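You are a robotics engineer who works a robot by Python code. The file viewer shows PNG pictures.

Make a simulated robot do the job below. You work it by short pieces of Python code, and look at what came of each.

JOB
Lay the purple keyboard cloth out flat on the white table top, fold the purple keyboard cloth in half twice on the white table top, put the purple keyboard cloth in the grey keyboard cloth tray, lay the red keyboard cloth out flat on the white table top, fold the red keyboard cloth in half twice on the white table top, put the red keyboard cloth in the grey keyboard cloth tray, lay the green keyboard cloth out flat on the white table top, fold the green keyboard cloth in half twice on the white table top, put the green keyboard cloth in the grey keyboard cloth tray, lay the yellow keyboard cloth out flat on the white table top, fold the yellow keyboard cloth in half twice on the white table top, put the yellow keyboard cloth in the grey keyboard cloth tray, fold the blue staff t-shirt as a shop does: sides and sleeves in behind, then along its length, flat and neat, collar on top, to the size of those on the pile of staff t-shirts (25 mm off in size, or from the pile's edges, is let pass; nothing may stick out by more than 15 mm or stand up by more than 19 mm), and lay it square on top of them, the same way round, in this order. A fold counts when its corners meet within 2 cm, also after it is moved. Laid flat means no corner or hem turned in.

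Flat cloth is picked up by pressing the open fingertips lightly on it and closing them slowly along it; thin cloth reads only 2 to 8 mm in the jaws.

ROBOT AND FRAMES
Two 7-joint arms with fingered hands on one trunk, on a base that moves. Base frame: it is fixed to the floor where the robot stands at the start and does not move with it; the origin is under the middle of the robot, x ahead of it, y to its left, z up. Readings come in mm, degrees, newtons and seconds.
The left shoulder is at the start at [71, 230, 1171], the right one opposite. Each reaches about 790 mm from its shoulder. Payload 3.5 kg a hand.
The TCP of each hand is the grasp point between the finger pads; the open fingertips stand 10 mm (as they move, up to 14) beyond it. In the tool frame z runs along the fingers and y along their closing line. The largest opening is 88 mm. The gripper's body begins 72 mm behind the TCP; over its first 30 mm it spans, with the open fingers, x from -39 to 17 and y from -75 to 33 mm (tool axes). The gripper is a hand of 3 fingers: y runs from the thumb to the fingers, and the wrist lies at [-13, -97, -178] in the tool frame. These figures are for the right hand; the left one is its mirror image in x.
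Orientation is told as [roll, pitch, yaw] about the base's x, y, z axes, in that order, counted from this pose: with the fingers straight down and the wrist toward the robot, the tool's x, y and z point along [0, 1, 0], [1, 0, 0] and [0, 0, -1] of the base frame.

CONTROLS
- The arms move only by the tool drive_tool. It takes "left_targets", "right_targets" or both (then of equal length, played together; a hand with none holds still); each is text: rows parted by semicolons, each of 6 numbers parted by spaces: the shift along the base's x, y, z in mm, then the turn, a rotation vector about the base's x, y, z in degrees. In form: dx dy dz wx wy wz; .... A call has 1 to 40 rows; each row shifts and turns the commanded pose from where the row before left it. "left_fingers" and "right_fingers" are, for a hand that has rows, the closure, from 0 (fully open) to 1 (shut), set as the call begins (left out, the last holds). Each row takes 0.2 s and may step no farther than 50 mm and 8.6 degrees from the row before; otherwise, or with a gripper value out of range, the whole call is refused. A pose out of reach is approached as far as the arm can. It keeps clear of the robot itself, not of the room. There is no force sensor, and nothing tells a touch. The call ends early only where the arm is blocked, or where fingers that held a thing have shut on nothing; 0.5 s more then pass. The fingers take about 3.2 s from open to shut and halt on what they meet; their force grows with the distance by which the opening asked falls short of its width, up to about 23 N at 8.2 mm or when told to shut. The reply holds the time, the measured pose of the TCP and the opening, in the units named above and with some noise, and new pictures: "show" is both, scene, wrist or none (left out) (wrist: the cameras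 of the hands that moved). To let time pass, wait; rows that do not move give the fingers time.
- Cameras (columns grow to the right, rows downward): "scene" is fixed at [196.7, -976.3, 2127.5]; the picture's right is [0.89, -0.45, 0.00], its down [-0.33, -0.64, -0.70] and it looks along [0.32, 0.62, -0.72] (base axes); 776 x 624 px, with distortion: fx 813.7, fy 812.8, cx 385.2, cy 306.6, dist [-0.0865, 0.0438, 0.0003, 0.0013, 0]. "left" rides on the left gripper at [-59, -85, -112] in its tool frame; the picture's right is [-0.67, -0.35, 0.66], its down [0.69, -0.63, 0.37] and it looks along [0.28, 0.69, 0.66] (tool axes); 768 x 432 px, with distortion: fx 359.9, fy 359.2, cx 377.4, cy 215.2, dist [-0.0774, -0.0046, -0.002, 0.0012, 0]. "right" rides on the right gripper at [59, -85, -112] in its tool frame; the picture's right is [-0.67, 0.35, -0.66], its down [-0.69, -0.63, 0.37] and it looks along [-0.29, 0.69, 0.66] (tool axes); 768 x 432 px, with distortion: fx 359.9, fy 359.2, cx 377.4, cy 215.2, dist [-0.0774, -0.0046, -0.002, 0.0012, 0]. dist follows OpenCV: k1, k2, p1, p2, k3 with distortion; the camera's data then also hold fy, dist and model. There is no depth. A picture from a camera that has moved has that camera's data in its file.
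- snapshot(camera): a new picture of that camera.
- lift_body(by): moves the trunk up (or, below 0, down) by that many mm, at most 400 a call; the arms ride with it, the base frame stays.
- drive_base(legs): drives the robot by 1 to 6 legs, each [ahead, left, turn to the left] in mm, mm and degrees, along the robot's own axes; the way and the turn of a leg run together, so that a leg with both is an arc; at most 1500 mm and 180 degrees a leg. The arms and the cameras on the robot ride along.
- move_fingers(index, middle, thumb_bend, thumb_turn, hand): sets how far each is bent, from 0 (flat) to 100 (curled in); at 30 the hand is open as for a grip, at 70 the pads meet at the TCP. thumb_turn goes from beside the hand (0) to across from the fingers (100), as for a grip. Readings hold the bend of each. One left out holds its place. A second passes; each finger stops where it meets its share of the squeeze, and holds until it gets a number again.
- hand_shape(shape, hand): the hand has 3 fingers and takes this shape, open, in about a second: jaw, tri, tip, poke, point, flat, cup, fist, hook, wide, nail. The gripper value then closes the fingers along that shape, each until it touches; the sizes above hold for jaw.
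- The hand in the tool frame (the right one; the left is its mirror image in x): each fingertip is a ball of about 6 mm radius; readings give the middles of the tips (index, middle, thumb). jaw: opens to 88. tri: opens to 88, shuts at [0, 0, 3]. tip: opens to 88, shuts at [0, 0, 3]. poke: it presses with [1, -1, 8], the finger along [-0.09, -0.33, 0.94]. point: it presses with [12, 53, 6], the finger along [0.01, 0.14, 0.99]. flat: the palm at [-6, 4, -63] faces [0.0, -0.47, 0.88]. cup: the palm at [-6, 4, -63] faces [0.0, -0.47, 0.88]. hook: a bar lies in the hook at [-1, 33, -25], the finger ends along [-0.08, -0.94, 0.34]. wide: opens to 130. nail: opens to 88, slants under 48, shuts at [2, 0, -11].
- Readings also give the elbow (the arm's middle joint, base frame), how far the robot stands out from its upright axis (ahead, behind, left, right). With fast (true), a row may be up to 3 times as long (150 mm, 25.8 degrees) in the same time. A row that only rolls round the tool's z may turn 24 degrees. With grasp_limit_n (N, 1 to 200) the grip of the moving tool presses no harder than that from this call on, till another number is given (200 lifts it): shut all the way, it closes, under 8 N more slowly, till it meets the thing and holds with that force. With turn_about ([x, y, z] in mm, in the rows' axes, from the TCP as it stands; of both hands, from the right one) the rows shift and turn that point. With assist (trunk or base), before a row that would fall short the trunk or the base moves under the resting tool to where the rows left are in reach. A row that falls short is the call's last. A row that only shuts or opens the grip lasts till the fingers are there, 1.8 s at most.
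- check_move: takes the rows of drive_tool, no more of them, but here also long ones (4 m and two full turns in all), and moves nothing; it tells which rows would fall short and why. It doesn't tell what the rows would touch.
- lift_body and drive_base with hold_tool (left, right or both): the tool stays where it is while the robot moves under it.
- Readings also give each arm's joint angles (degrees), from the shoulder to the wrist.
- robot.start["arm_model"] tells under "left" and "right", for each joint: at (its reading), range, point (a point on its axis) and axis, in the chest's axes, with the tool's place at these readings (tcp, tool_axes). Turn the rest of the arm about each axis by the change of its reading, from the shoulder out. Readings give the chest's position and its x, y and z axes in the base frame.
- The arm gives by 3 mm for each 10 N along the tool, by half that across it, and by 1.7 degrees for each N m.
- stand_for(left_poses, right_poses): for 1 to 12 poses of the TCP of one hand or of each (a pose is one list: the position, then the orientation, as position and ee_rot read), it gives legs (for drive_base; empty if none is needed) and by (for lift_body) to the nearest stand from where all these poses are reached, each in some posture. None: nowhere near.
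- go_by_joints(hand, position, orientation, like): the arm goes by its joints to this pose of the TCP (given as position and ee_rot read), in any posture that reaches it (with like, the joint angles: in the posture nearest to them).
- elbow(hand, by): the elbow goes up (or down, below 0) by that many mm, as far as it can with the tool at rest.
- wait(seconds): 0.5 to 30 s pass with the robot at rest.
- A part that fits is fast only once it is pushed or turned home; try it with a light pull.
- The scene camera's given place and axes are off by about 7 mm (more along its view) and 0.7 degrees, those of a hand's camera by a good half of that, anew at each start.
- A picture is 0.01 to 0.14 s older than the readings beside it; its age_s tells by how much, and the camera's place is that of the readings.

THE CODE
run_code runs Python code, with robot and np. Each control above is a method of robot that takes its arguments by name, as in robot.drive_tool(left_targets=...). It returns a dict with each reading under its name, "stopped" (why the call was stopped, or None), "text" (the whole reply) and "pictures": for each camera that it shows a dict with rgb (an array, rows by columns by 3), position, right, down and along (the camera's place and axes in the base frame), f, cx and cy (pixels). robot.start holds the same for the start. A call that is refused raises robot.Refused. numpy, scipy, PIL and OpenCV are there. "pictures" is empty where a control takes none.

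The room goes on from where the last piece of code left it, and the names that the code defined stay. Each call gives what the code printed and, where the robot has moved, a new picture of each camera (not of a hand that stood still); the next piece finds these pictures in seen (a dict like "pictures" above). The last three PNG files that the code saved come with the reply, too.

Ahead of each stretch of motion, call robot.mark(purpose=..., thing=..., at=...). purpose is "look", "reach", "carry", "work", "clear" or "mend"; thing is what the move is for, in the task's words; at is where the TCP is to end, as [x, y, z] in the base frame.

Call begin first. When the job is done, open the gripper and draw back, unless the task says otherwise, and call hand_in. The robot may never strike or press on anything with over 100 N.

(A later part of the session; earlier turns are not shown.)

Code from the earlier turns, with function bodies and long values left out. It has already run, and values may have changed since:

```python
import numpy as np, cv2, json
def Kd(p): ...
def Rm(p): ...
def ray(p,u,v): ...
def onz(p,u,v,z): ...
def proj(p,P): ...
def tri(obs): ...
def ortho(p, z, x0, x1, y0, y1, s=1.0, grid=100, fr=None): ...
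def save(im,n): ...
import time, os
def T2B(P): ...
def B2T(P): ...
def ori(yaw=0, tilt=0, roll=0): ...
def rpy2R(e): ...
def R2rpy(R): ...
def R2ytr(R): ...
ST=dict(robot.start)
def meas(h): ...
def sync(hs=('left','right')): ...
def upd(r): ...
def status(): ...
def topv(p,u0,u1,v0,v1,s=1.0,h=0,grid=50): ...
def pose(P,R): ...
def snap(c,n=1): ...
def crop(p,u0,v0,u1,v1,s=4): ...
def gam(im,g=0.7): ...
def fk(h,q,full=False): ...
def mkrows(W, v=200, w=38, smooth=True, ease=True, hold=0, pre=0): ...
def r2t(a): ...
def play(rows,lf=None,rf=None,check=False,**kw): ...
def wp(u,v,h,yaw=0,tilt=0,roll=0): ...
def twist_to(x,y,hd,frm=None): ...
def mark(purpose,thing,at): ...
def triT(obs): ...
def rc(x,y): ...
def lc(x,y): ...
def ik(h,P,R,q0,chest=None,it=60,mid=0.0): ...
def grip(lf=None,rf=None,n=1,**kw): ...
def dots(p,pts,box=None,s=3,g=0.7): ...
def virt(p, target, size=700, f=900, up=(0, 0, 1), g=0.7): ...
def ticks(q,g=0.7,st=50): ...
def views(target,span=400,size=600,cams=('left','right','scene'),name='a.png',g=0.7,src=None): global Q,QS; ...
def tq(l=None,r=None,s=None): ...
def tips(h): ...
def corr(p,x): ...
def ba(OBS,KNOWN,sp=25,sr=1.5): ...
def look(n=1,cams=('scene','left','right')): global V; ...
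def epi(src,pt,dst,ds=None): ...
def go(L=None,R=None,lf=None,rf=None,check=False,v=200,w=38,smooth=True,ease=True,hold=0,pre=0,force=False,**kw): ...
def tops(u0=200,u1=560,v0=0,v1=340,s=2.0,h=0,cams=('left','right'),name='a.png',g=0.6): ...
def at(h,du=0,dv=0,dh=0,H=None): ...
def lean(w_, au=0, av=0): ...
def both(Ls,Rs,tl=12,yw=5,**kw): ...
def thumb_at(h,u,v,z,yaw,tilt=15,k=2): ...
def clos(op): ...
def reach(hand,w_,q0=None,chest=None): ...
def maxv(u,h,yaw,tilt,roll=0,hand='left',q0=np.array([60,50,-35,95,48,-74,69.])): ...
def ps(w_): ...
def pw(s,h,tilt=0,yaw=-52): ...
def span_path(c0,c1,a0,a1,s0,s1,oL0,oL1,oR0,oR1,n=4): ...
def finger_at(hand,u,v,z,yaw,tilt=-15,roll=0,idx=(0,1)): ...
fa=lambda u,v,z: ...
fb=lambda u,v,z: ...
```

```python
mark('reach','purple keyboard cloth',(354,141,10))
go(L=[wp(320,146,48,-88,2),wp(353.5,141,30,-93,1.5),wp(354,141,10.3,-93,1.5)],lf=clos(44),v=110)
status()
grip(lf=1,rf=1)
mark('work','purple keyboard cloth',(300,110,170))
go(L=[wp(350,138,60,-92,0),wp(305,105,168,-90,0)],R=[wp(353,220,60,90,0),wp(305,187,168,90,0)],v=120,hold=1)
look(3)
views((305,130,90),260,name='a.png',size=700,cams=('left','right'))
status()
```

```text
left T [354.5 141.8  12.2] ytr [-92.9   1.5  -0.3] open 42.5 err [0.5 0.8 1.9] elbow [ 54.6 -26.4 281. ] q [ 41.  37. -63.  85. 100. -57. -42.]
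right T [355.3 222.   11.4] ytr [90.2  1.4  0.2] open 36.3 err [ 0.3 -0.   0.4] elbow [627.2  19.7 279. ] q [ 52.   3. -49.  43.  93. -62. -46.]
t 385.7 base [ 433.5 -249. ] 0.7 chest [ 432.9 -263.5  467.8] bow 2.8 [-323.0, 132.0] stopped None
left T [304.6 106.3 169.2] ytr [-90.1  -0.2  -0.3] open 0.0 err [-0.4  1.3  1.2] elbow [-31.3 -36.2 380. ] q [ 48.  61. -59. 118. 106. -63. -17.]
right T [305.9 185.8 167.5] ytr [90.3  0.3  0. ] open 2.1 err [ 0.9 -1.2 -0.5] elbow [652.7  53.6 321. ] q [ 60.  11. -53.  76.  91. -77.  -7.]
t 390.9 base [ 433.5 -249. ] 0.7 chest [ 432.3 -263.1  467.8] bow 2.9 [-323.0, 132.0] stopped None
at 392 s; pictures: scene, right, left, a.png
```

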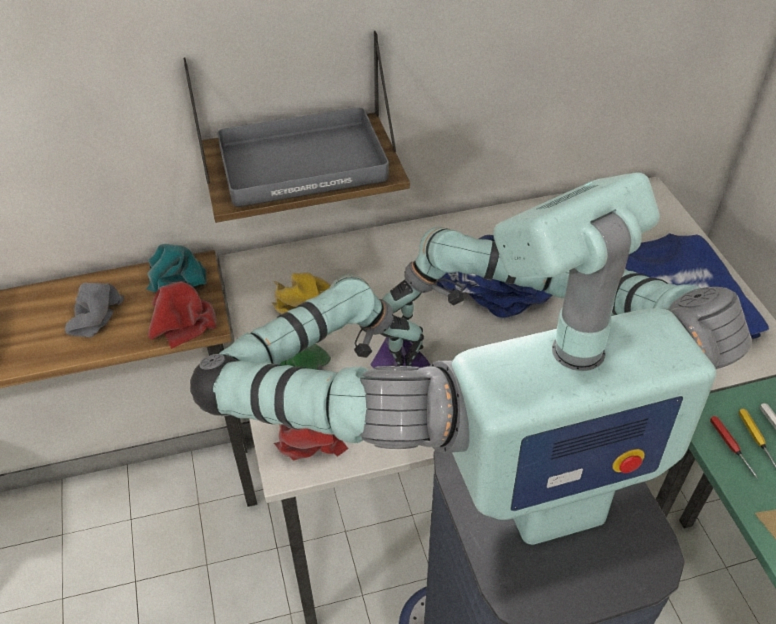

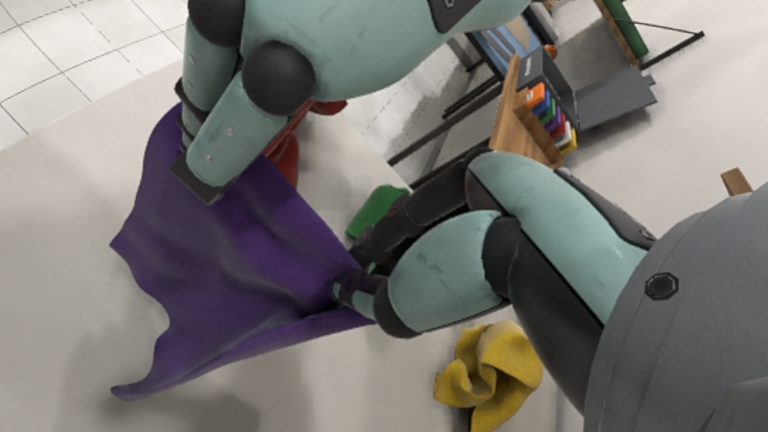

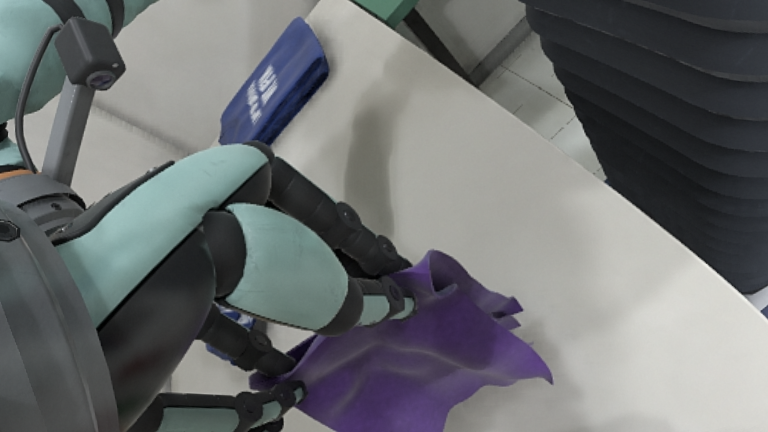

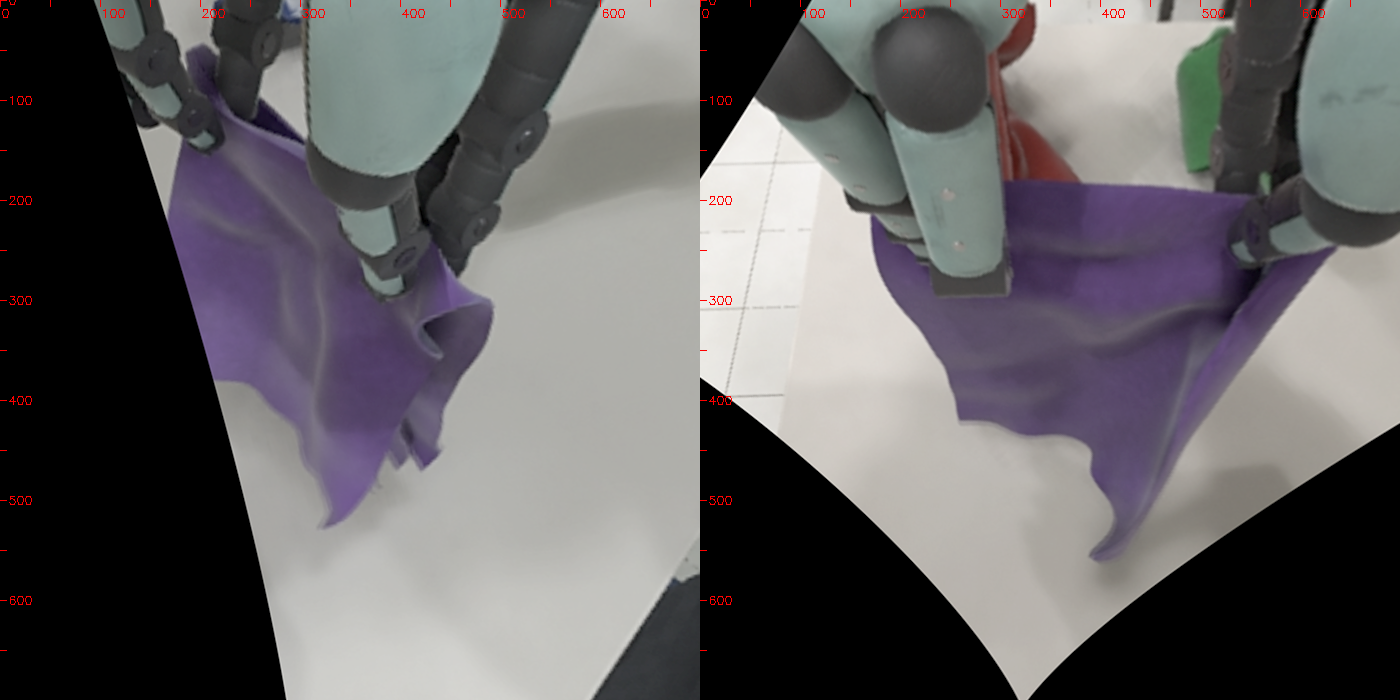

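```python
prof=[(275,72,162,0),(266,62,148,0),(284,62,128,3),(315,62,106,7),(360,62,70,13),(403,62,40,19),(428,62,25,22)]
go(L=[wp(u_,v_,h_,-90,-t_) for u_,v_,h_,t_ in prof],R=[wp(u_,v_+82,h_,90,t_) for u_,v_,h_,t_ in prof],v=100,hold=1)
look(4)
tops(260,480,0,200,s=4,h=5,name='b.png',cams=('left','right'))
status()
```

```text
left T [428.1  63.2  26.8] ytr [-90.1 -22.3  -0.3] open 0.0 err [0.1 1.2 1.8] elbow [130.3  17.  288. ] q [ 51.  24. -78.  97.  76. -80.  15.]
right T [429.3 142.4  25.4] ytr [90.5 22.5 -0.3] open 2.0 err [ 1.3 -1.6  0.4] elbow [760.5 -65.9 220.1] q [ 28.  24. -44.  78. 107. -59. -59.]
t 395.8 base [ 433.5 -249. ] 0.7 chest [ 434.8 -263.6  467.8] bow 2.8 [-323.0, 132.0] stopped None
at 396 s; pictures: scene, right, left, b.png
```

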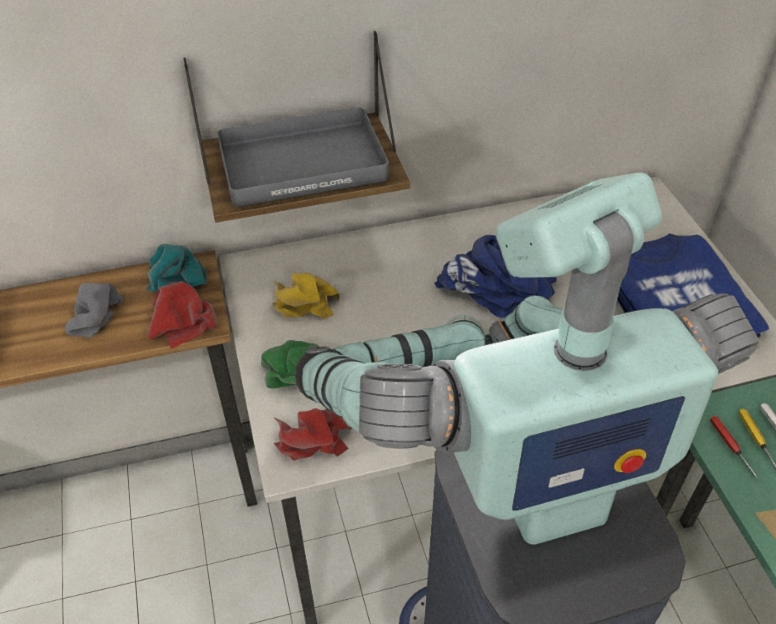

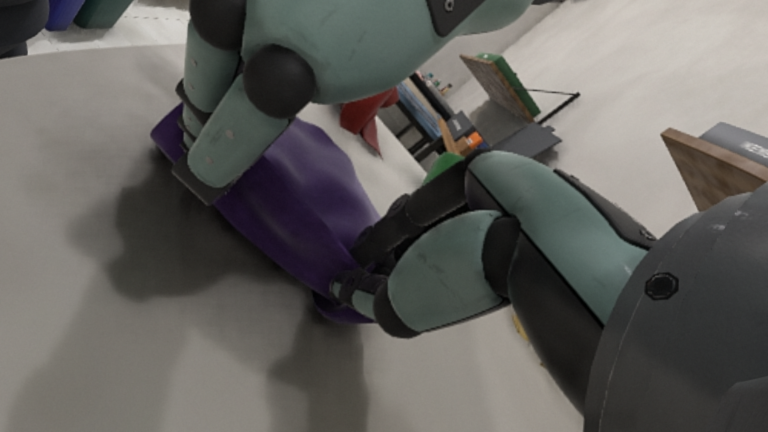

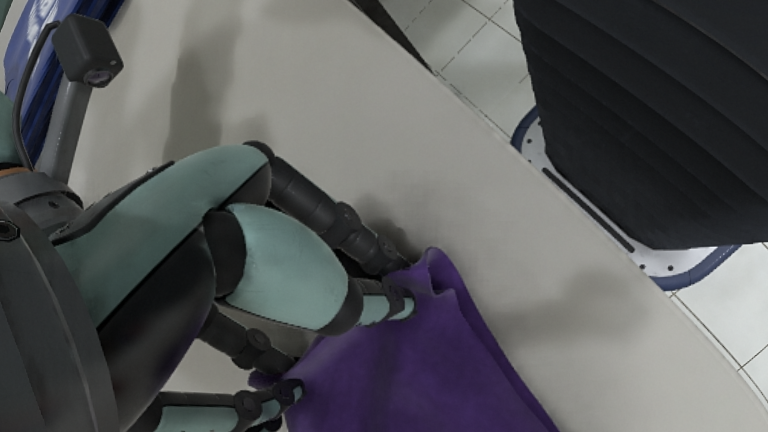

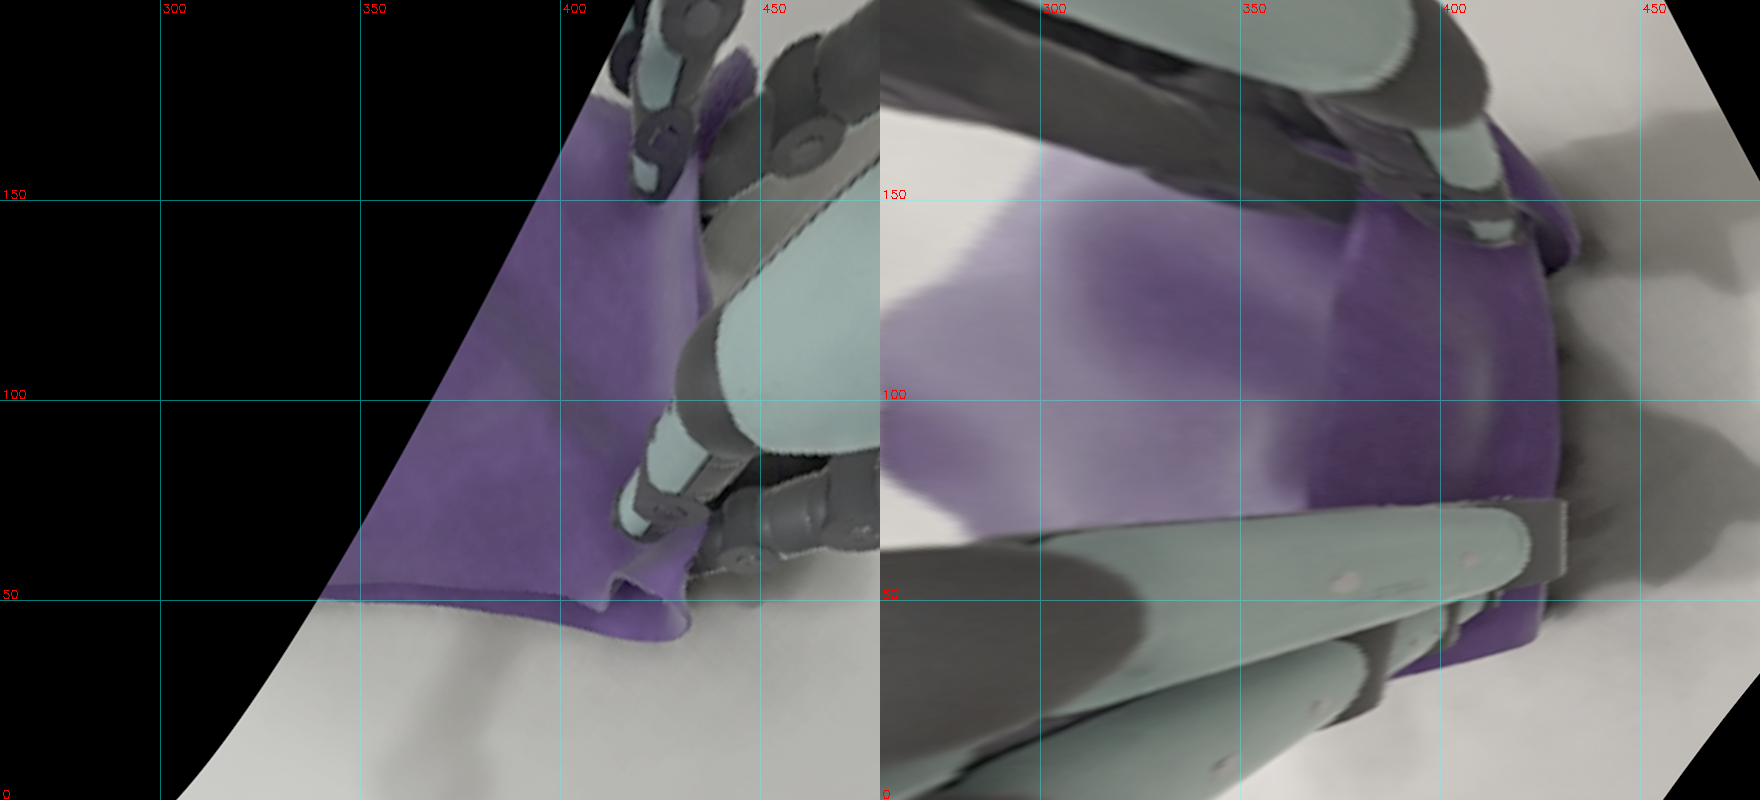

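```python
mark('clear','purple keyboard cloth',(310,75,65))
grip(lf=clos(28),rf=clos(28))
go(L=[wp(438,62,62,-90,-18),wp(385,66,85,-75,-4),wp(315,80,68,-58,12)],R=[wp(440,144,62,90,18),wp(452,135,80,80,14),wp(455,120,88,66,10)],v=150)
look(5)
tops(260,480,0,200,s=4,h=5,name='b.png',cams=('left','right'))
views((310,55,8),110,name='a.png',size=800,cams=('left','right'),g=0.55)
status()
```

```text
left T [315.1  80.6  69.2] ytr [-58.3  11.7  -0.2] open 29.1 err [0.1 0.6 1.2] elbow [ -35.7 -132.1  293. ] q [ 20.  55. -55. 120.  50. -37.  14.]
right T [455.3 118.4  88.5] ytr [66.  10.3 -0.1] open 28.6 err [ 0.3 -1.6  0.5] elbow [809.8 -91.3 229. ] q [ 23.  33. -46. 112.  62. -60.   6.]
t 400.7 base [ 433.5 -249. ] 0.7 chest [ 433.3 -264.4  467.8] bow 2.8 [-323.0, 132.0] stopped None
at 401 s; pictures: scene, right, left, b.png, a.png
```

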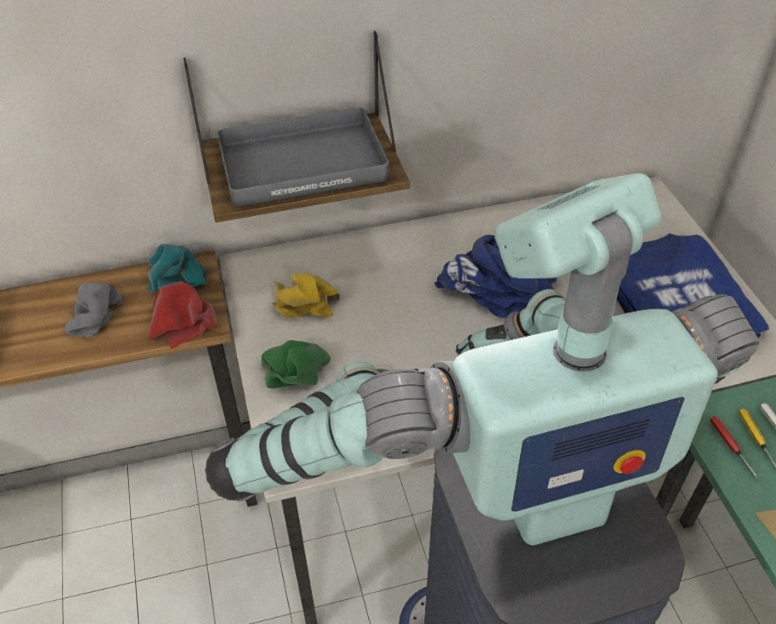

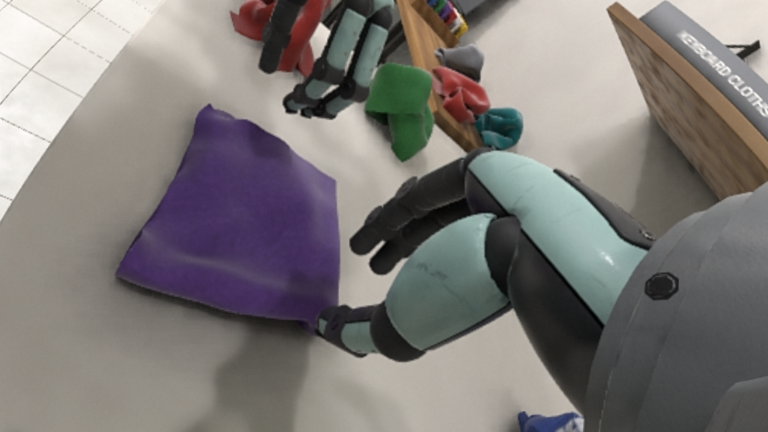

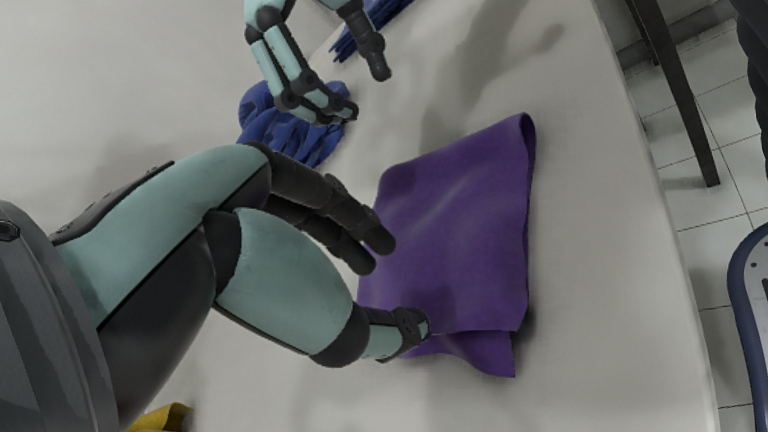

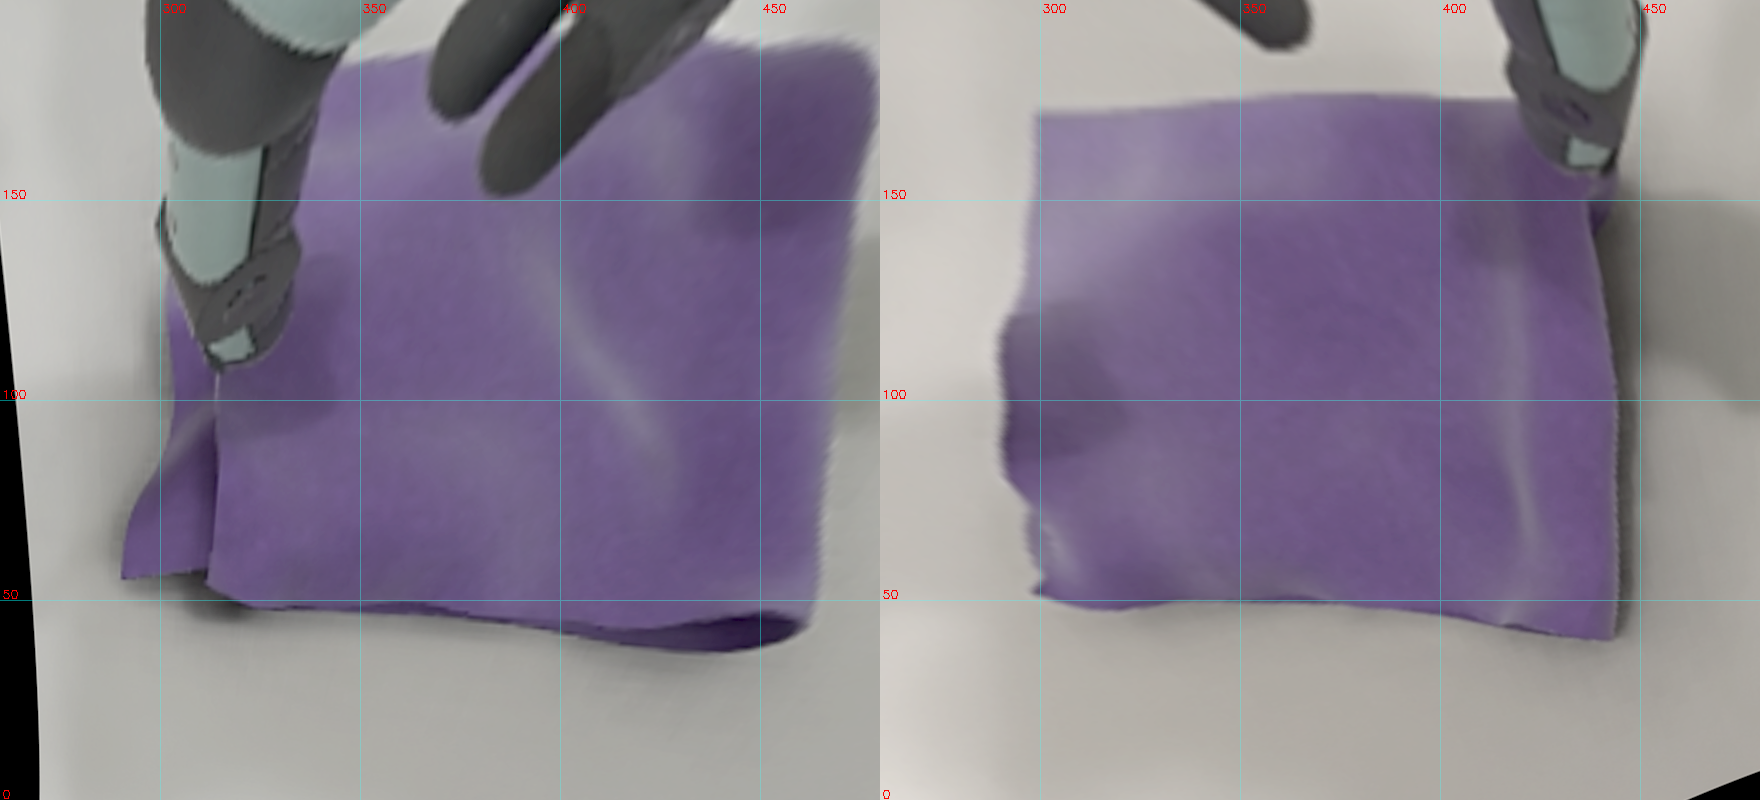

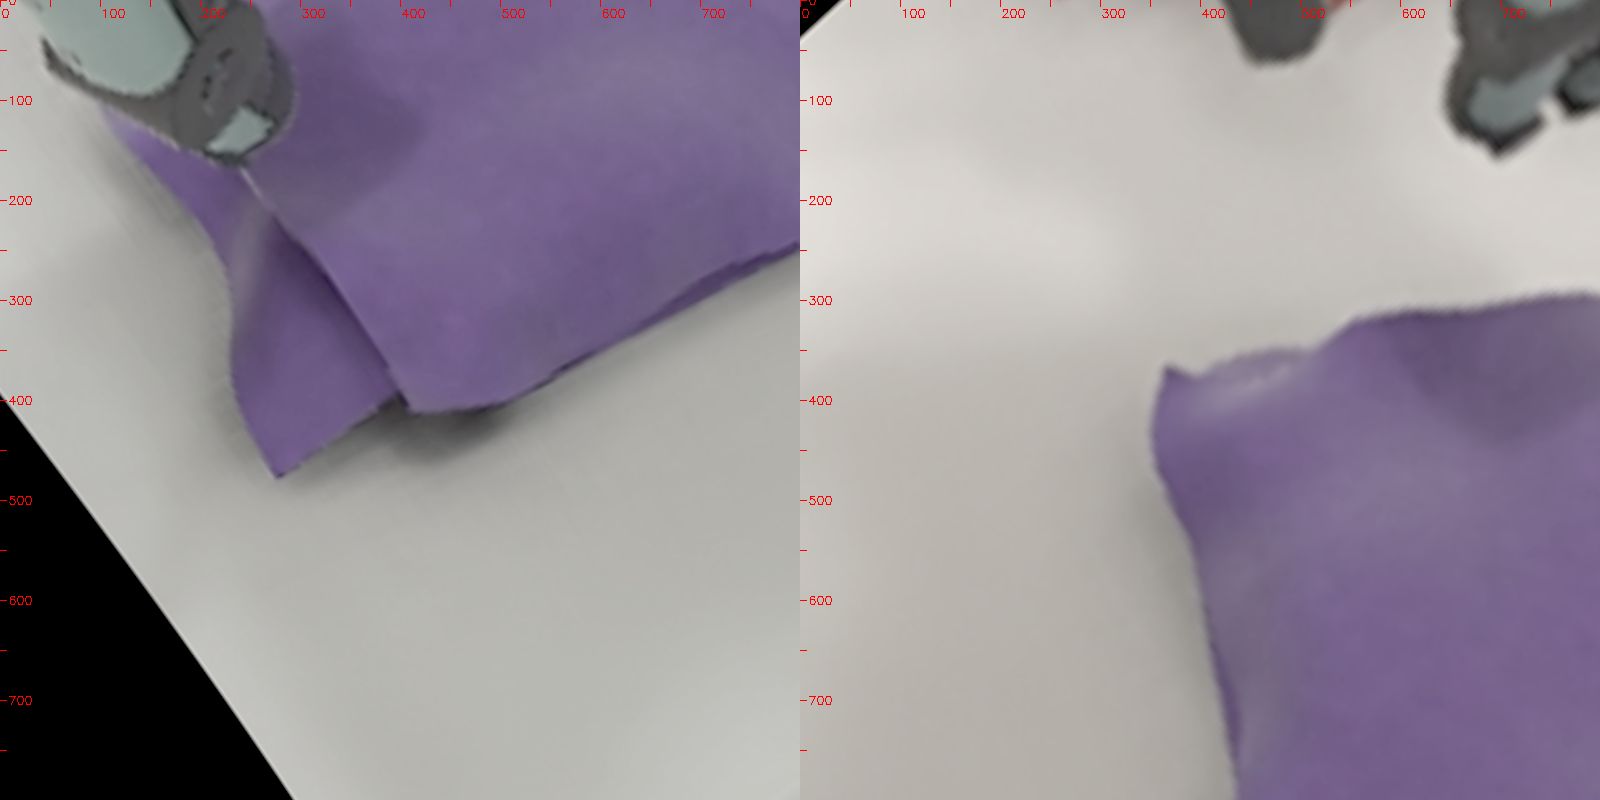

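```python
print('A',tq(l=(410,411),r=(367,367)))
mark('reach','purple keyboard cloth',(262,5,45))
go(L=[wp(285,45,68,-52,33),wp(262,5,45,-45,55)],lf=clos(40),v=120,w=45)
look(6)
views((310,55,8),110,name='a.png',size=1000,cams=('left',),g=0.55)
status()
```

```text
A (array([308.4,  50.5,  12.9]), [0.3, 0.3])
left T [262.2   6.5  46.1] ytr [-45.   54.8  -0.2] open 39.6 err [0.2 1.5 1.1] elbow [ -31.9 -277.4  270. ] q [-11.  53. -51. 101.  14.  47. -14.]
right T [455.1 118.1  88.5] ytr [66.  10.3 -0.1] open 28.6 err [ 0.1 -1.9  0.5] elbow [809.6 -90.4 229. ] q [ 23.  33. -46. 111.  62. -60.   6.]
t 402.9 base [ 433.5 -249. ] 0.7 chest [ 433.1 -265.4  467.8] bow 2.8 [-323.0, 132.0] stopped None
at 403 s; pictures: scene, left, a.png
```

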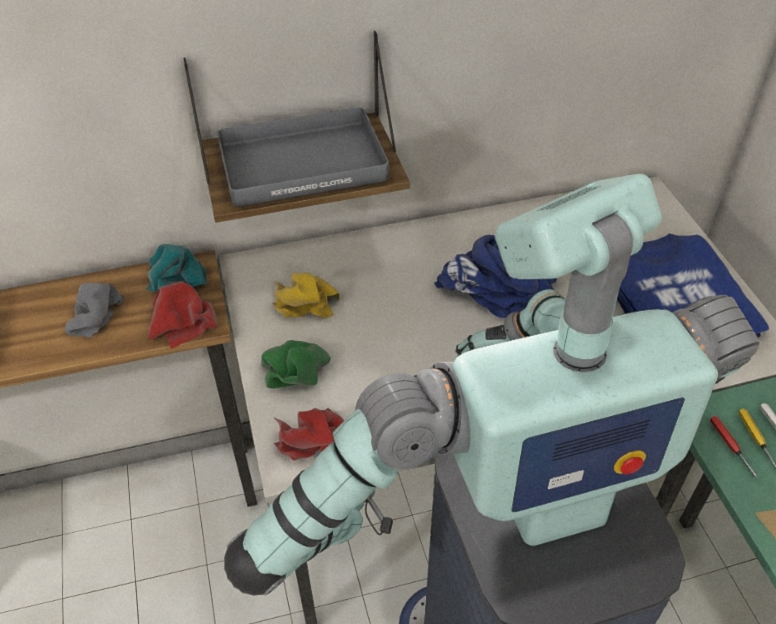

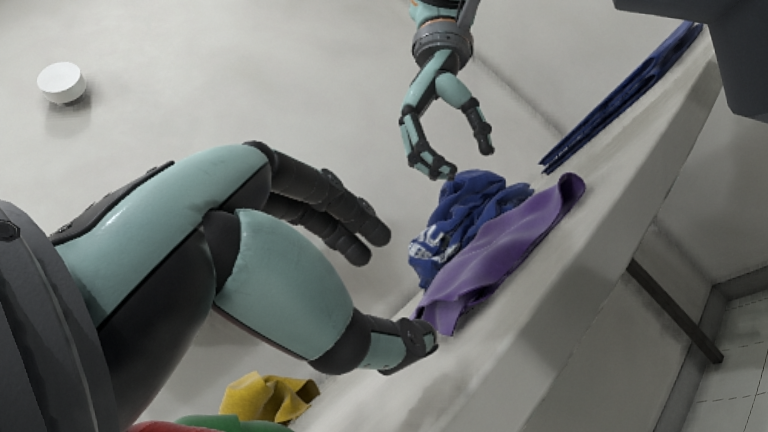

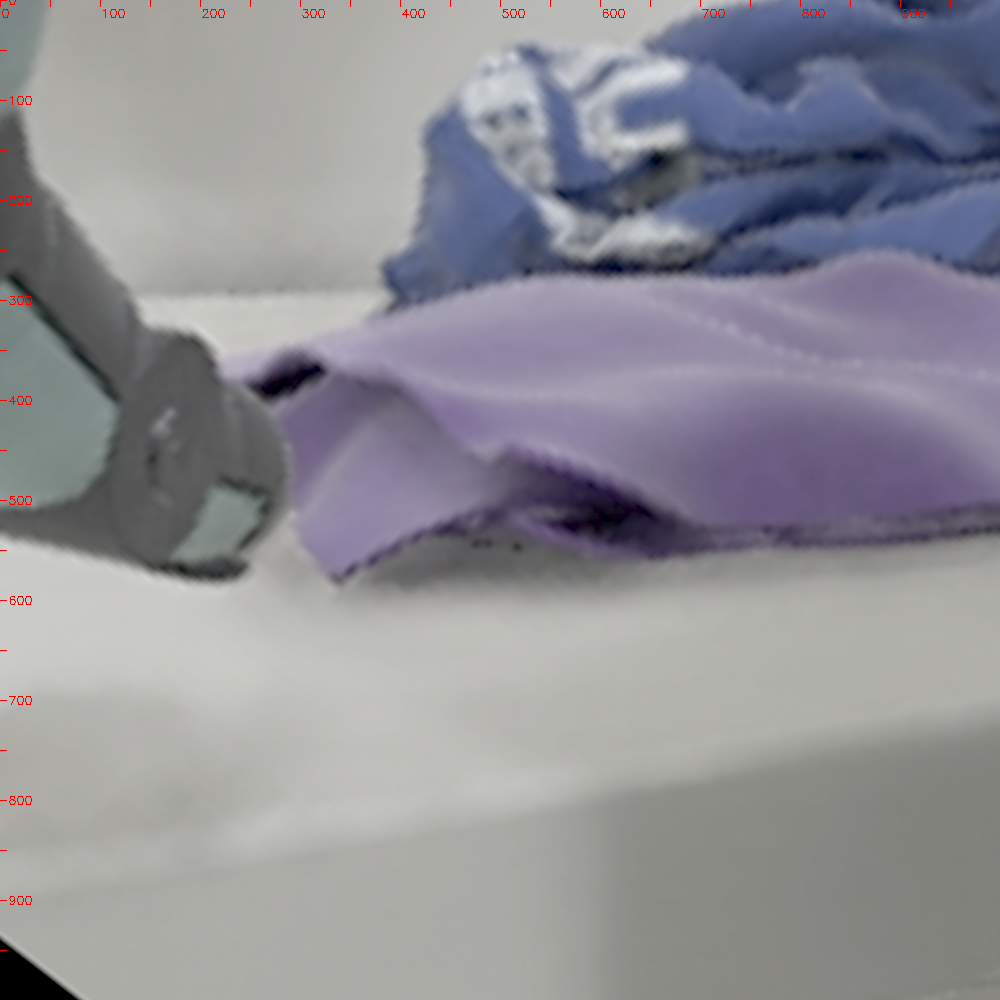

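```python
Vprev={k:dict(v) for k,v in V.items()}; Qprev=dict(Q)
mark('mend','purple keyboard cloth',(325,66,22))
go(L=[wp(280,22,40,-45,44)],R=[wp(420,145,50,66,3)],lf=clos(22),v=90,hold=1)
th=lambda u,v,z: finger_at('left',u,v,z,-45,40,idx=(2,))
go(L=[th(290,32,12),th(298,40,9.5)],R=[wp(408,148,30,66,1.5),wp(405,148,16,66,1.5)],v=50)
look(6)
views((310,55,8),80,name='a.png',size=800,cams=('left','right'),g=0.55)
status(); print(tips('left'))
```

```text
left T [306.3  49.3  22.7] ytr [-45.1  39.8  -0.2] open 22.2 err [0.2 0.9 0.9] elbow [  -8.2 -254.1  243. ] q [ -6.  46. -48. 106.  28.  14. -10.]
right T [406.  147.9  16.5] ytr [66.1  1.9 -0.2] open 28.7 err [ 1.  -0.1  0.5] elbow [735.5 -53.7 220. ] q [ 31.  20. -52.  88.  57. -60.   4.]
t 406.8 base [ 433.5 -249. ] 0.7 chest [ 432.9 -265.   467.8] bow 2.8 [-323.0, 132.0] stopped None
[[319.4  56.1  30.5]
 [310.5  66.   31. ]
 [298.2  40.9  10.4]]
at 407 s; pictures: scene, right, left, a.png
```

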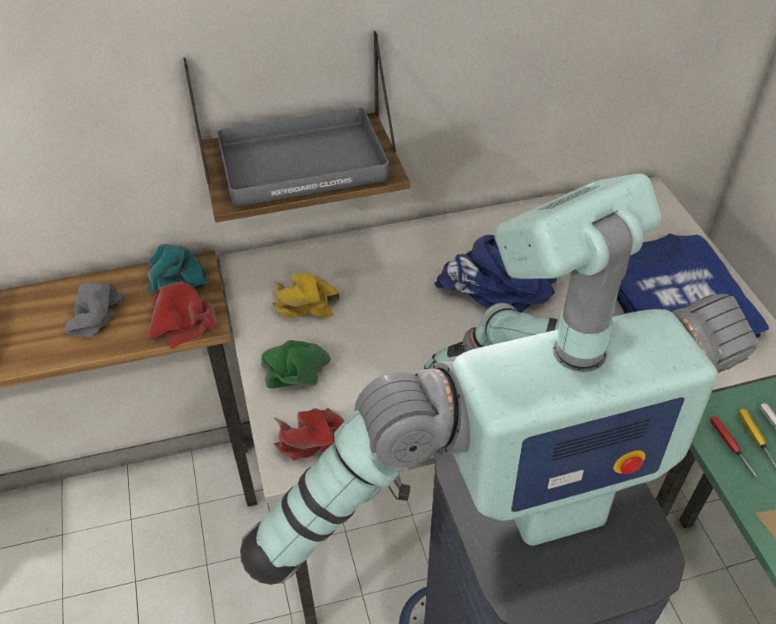

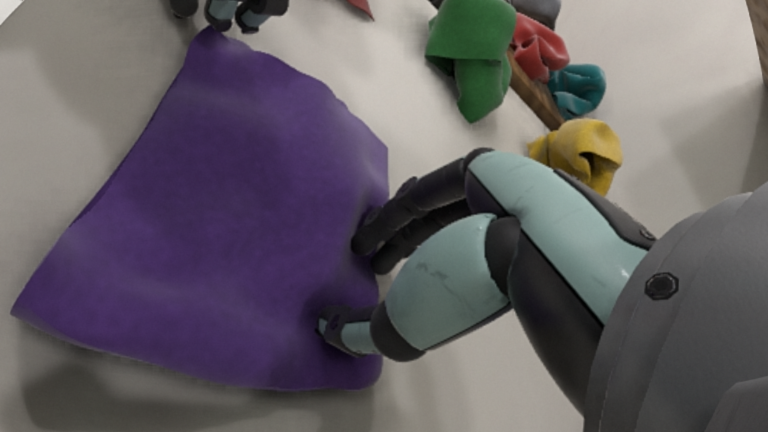

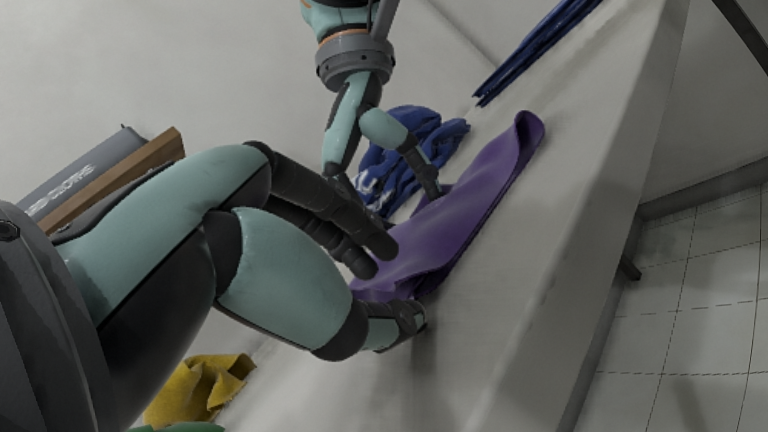

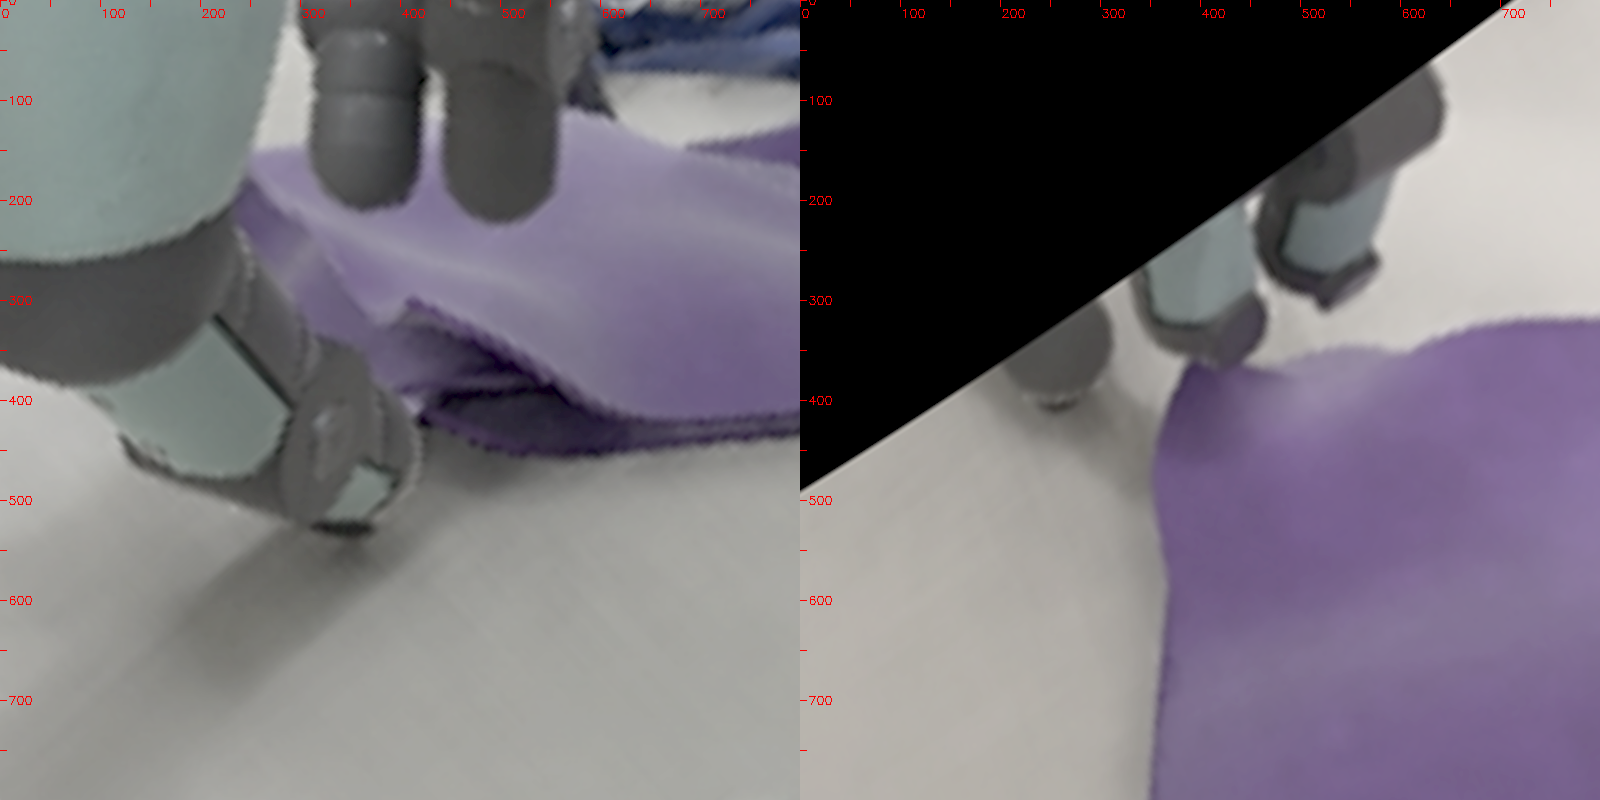

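```python
def tri2(obs):
    A=np.zeros((3,3));b=np.zeros(3);rs=[]
    for p,(x,y) in obs:
        o=np.array(p['position'],float); q_=np.array(onz(p,x,y,o[2]-50.0),float)
        d_=q_-o; d_/=np.linalg.norm(d_)
        M=np.eye(3)-np.outer(d_,d_);A+=M;b+=M@o;rs.append((o,d_))
    X=np.linalg.solve(A,b)
    return np.round(B2T(X),1),[round(float(np.linalg.norm(np.cross(X-o,d_))),1) for o,d_ in rs]
print(B2T(np.array(Qprev['left']['position'])),B2T(np.array(Q['left']['position'])))
print('A',tri2([(Qprev['left'],(505,448)),(Q['left'],(410,298))]), tq(l=(410,298),r=(388,365)))
print('D',tri2([(Qprev['left'],(505,512)),(Q['left'],(420,418))]))
for z in (2,4,6): print(z,B2T(onz(Q['left'],420,418,780+z)),B2T(onz(Q['left'],540,457,780+z)))
```

```text
[ 202.4 -139.8   41.4] [248.7 -94.3  55.6]
A (array([320.6,  75.2,  12.1]), [1.5, 1.5]) (array([312.5,  54.8,  16.7]), [2.1, 2.1])
D (array([312.3,  56.7,   5.8]), [0.7, 0.7])
2 [317.1  66.6   2. ] [323.1  49.6   2. ]
4 [314.6  60.6   4. ] [320.3  44.3   4. ]
6 [312.   54.6   6. ] [317.5  38.9   6. ]
at 407 s; pictures: none, as the robot has not moved
```

```python
go(L=[th(308,50,9.2),th(317,59,10.5)],v=35)
grip(lf=1)
print(at('left') and B2T(meas('left')[0]))
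look(4)
views((315,62,15),90,name='a.png',size=700,cams=('left','right'),g=0.55)
```

```text
[325.1  67.7  23.3]
at 410 s; pictures: scene, left, a.png
```

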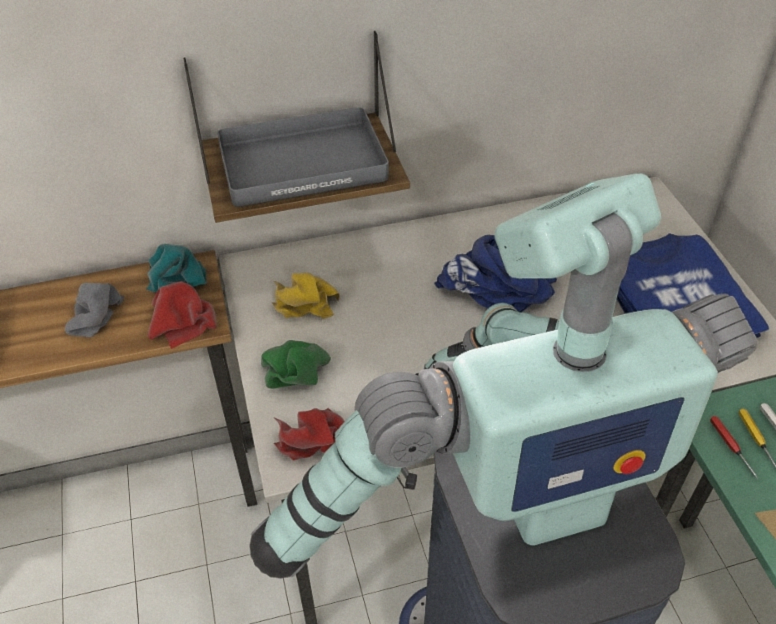

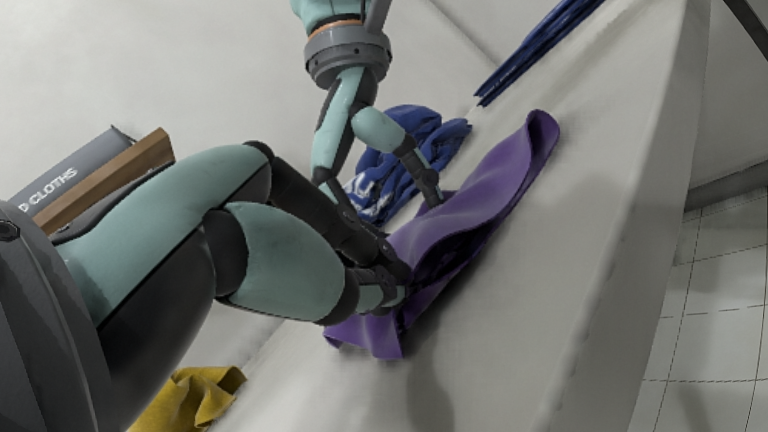

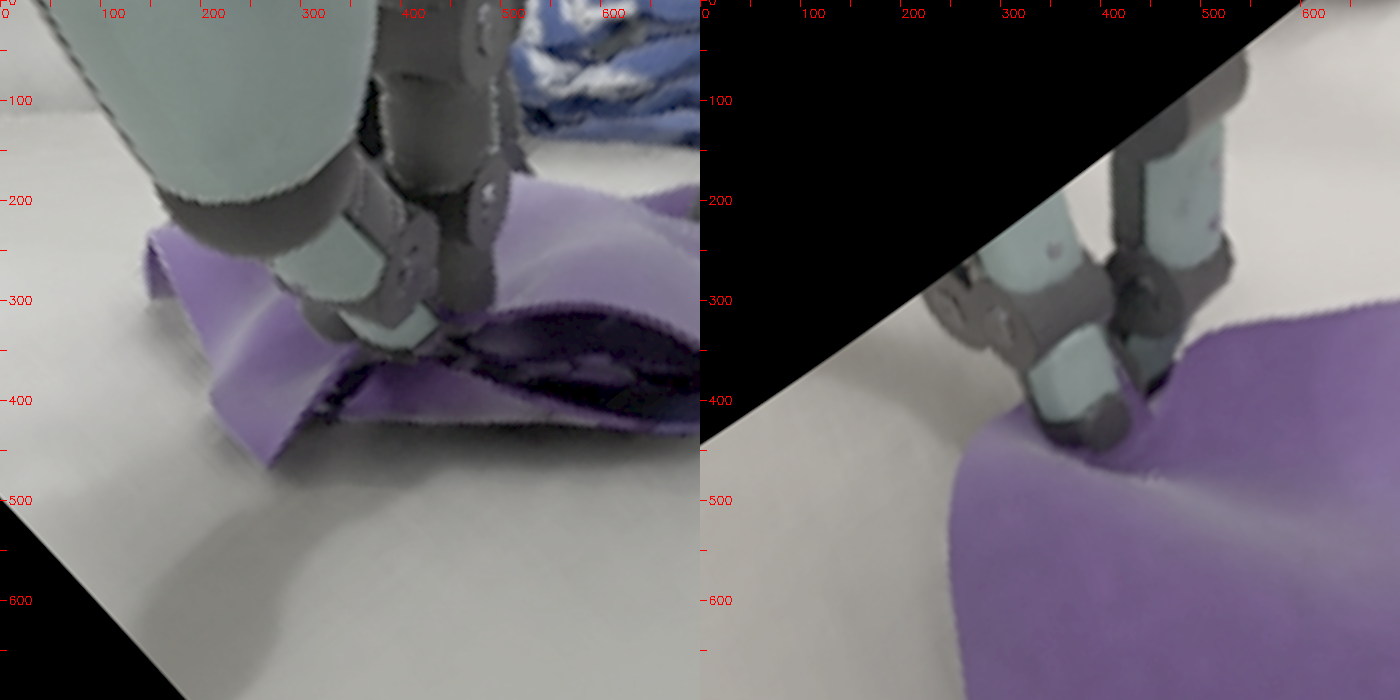

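```python
go(L=[at('left',-4,-2,14)],v=40)
look(6)
views((315,62,20),90,name='a.png',size=900,cams=('left',),g=0.45)
views((315,62,20),130,name='b.png',size=700,cams=('right',),g=0.55)
```

```text
at 411 s; pictures: scene, left, a.png, b.png
```

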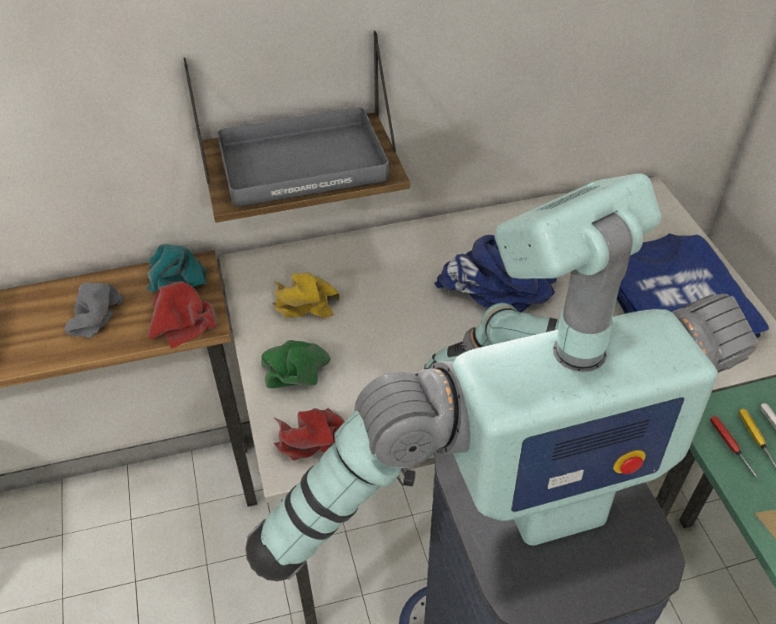

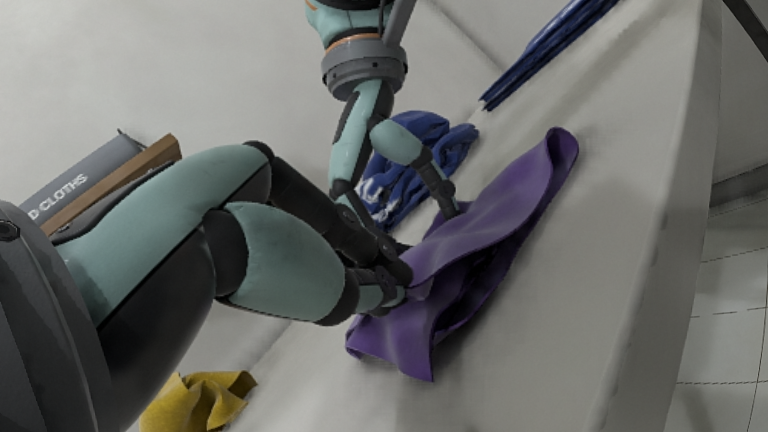

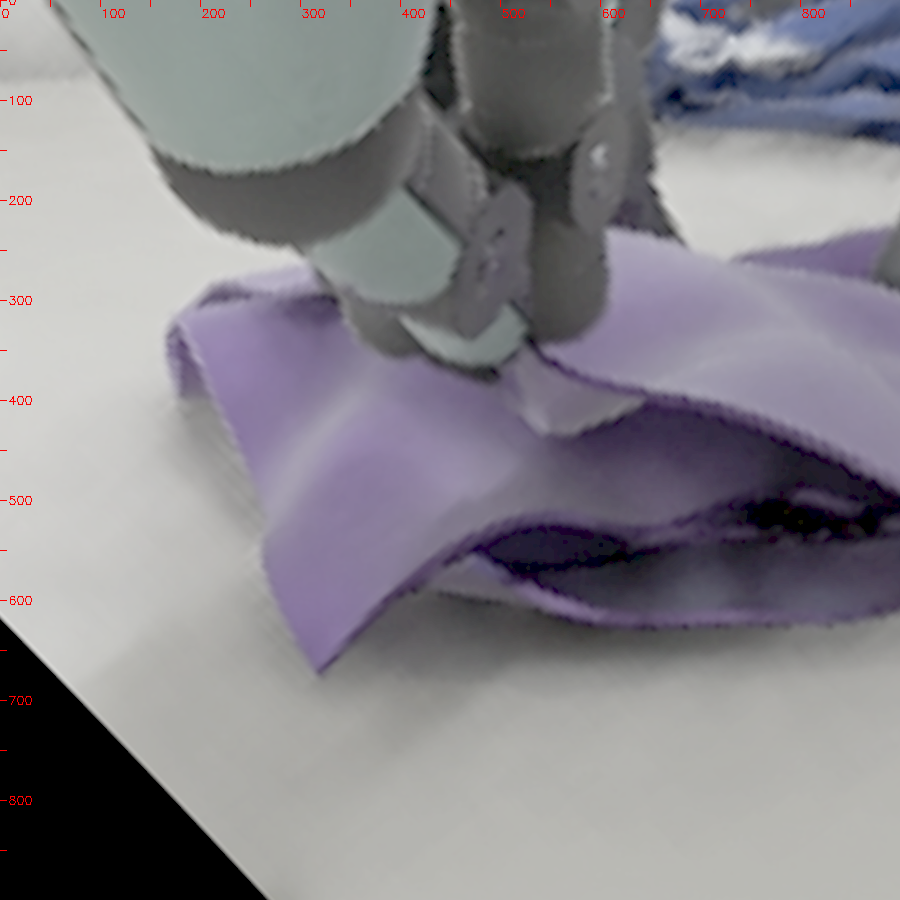

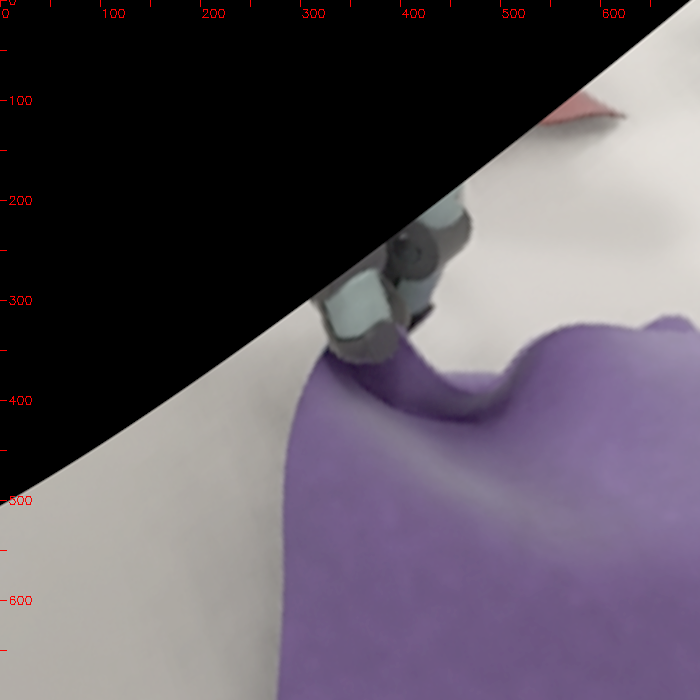

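```python
print([np.round(B2T(onz(Q['left'],320,675,780+z)),1) for z in (0.5,1.5,3)])
go(L=[wp(308,60,32,-45,40),wp(298,55,21,-45,40)],v=40)
grip(lf=clos(15))
go(L=[wp(283,40,24,-45,40),wp(272,40,55,-50,25),wp(290,75,70,-58,12)],v=90)
look(6)
tops(260,380,20,140,s=6,h=4,name='b.png',cams=('left','right'))
views((305,55,8),90,name='a.png',size=800,cams=('left','right'),g=0.55)
```

```text
Traceback (most recent call last):
  File "code141", line 1, in <module>
    print([np.round(B2T(onz(Q['left'],320,675,780+z)),1) for z in (0.5,1.5,3)])
                            ~^^^^^^^^
KeyError: 'left'
at 411 s; pictures: none, as the robot has not moved
```

```python
views((315,62,20),90,name='c.png',size=900,cams=('left',),g=0.45)
print([np.round(B2T(onz(Q['left'],320,675,780+z)),1) for z in (0.5,1.5,3)])
go(L=[wp(308,60,32,-45,40),wp(298,55,21,-45,40)],v=40)
grip(lf=clos(15))
go(L=[wp(283,40,24,-45,40),wp(272,40,55,-50,25),wp(290,75,70,-58,12)],v=90)
look(6)
tops(260,380,20,140,s=6,h=4,name='b.png',cams=('left','right'))
views((305,55,8),90,name='a.png',size=800,cams=('left','right'),g=0.55)
os.remove('c.png')
```

```text
[array([299.4,  56.3,   0.5]), array([298.9,  54.4,   1.5]), array([298.1,  51.5,   3. ])]
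at 416 s; pictures: scene, left, b.png, a.png
```

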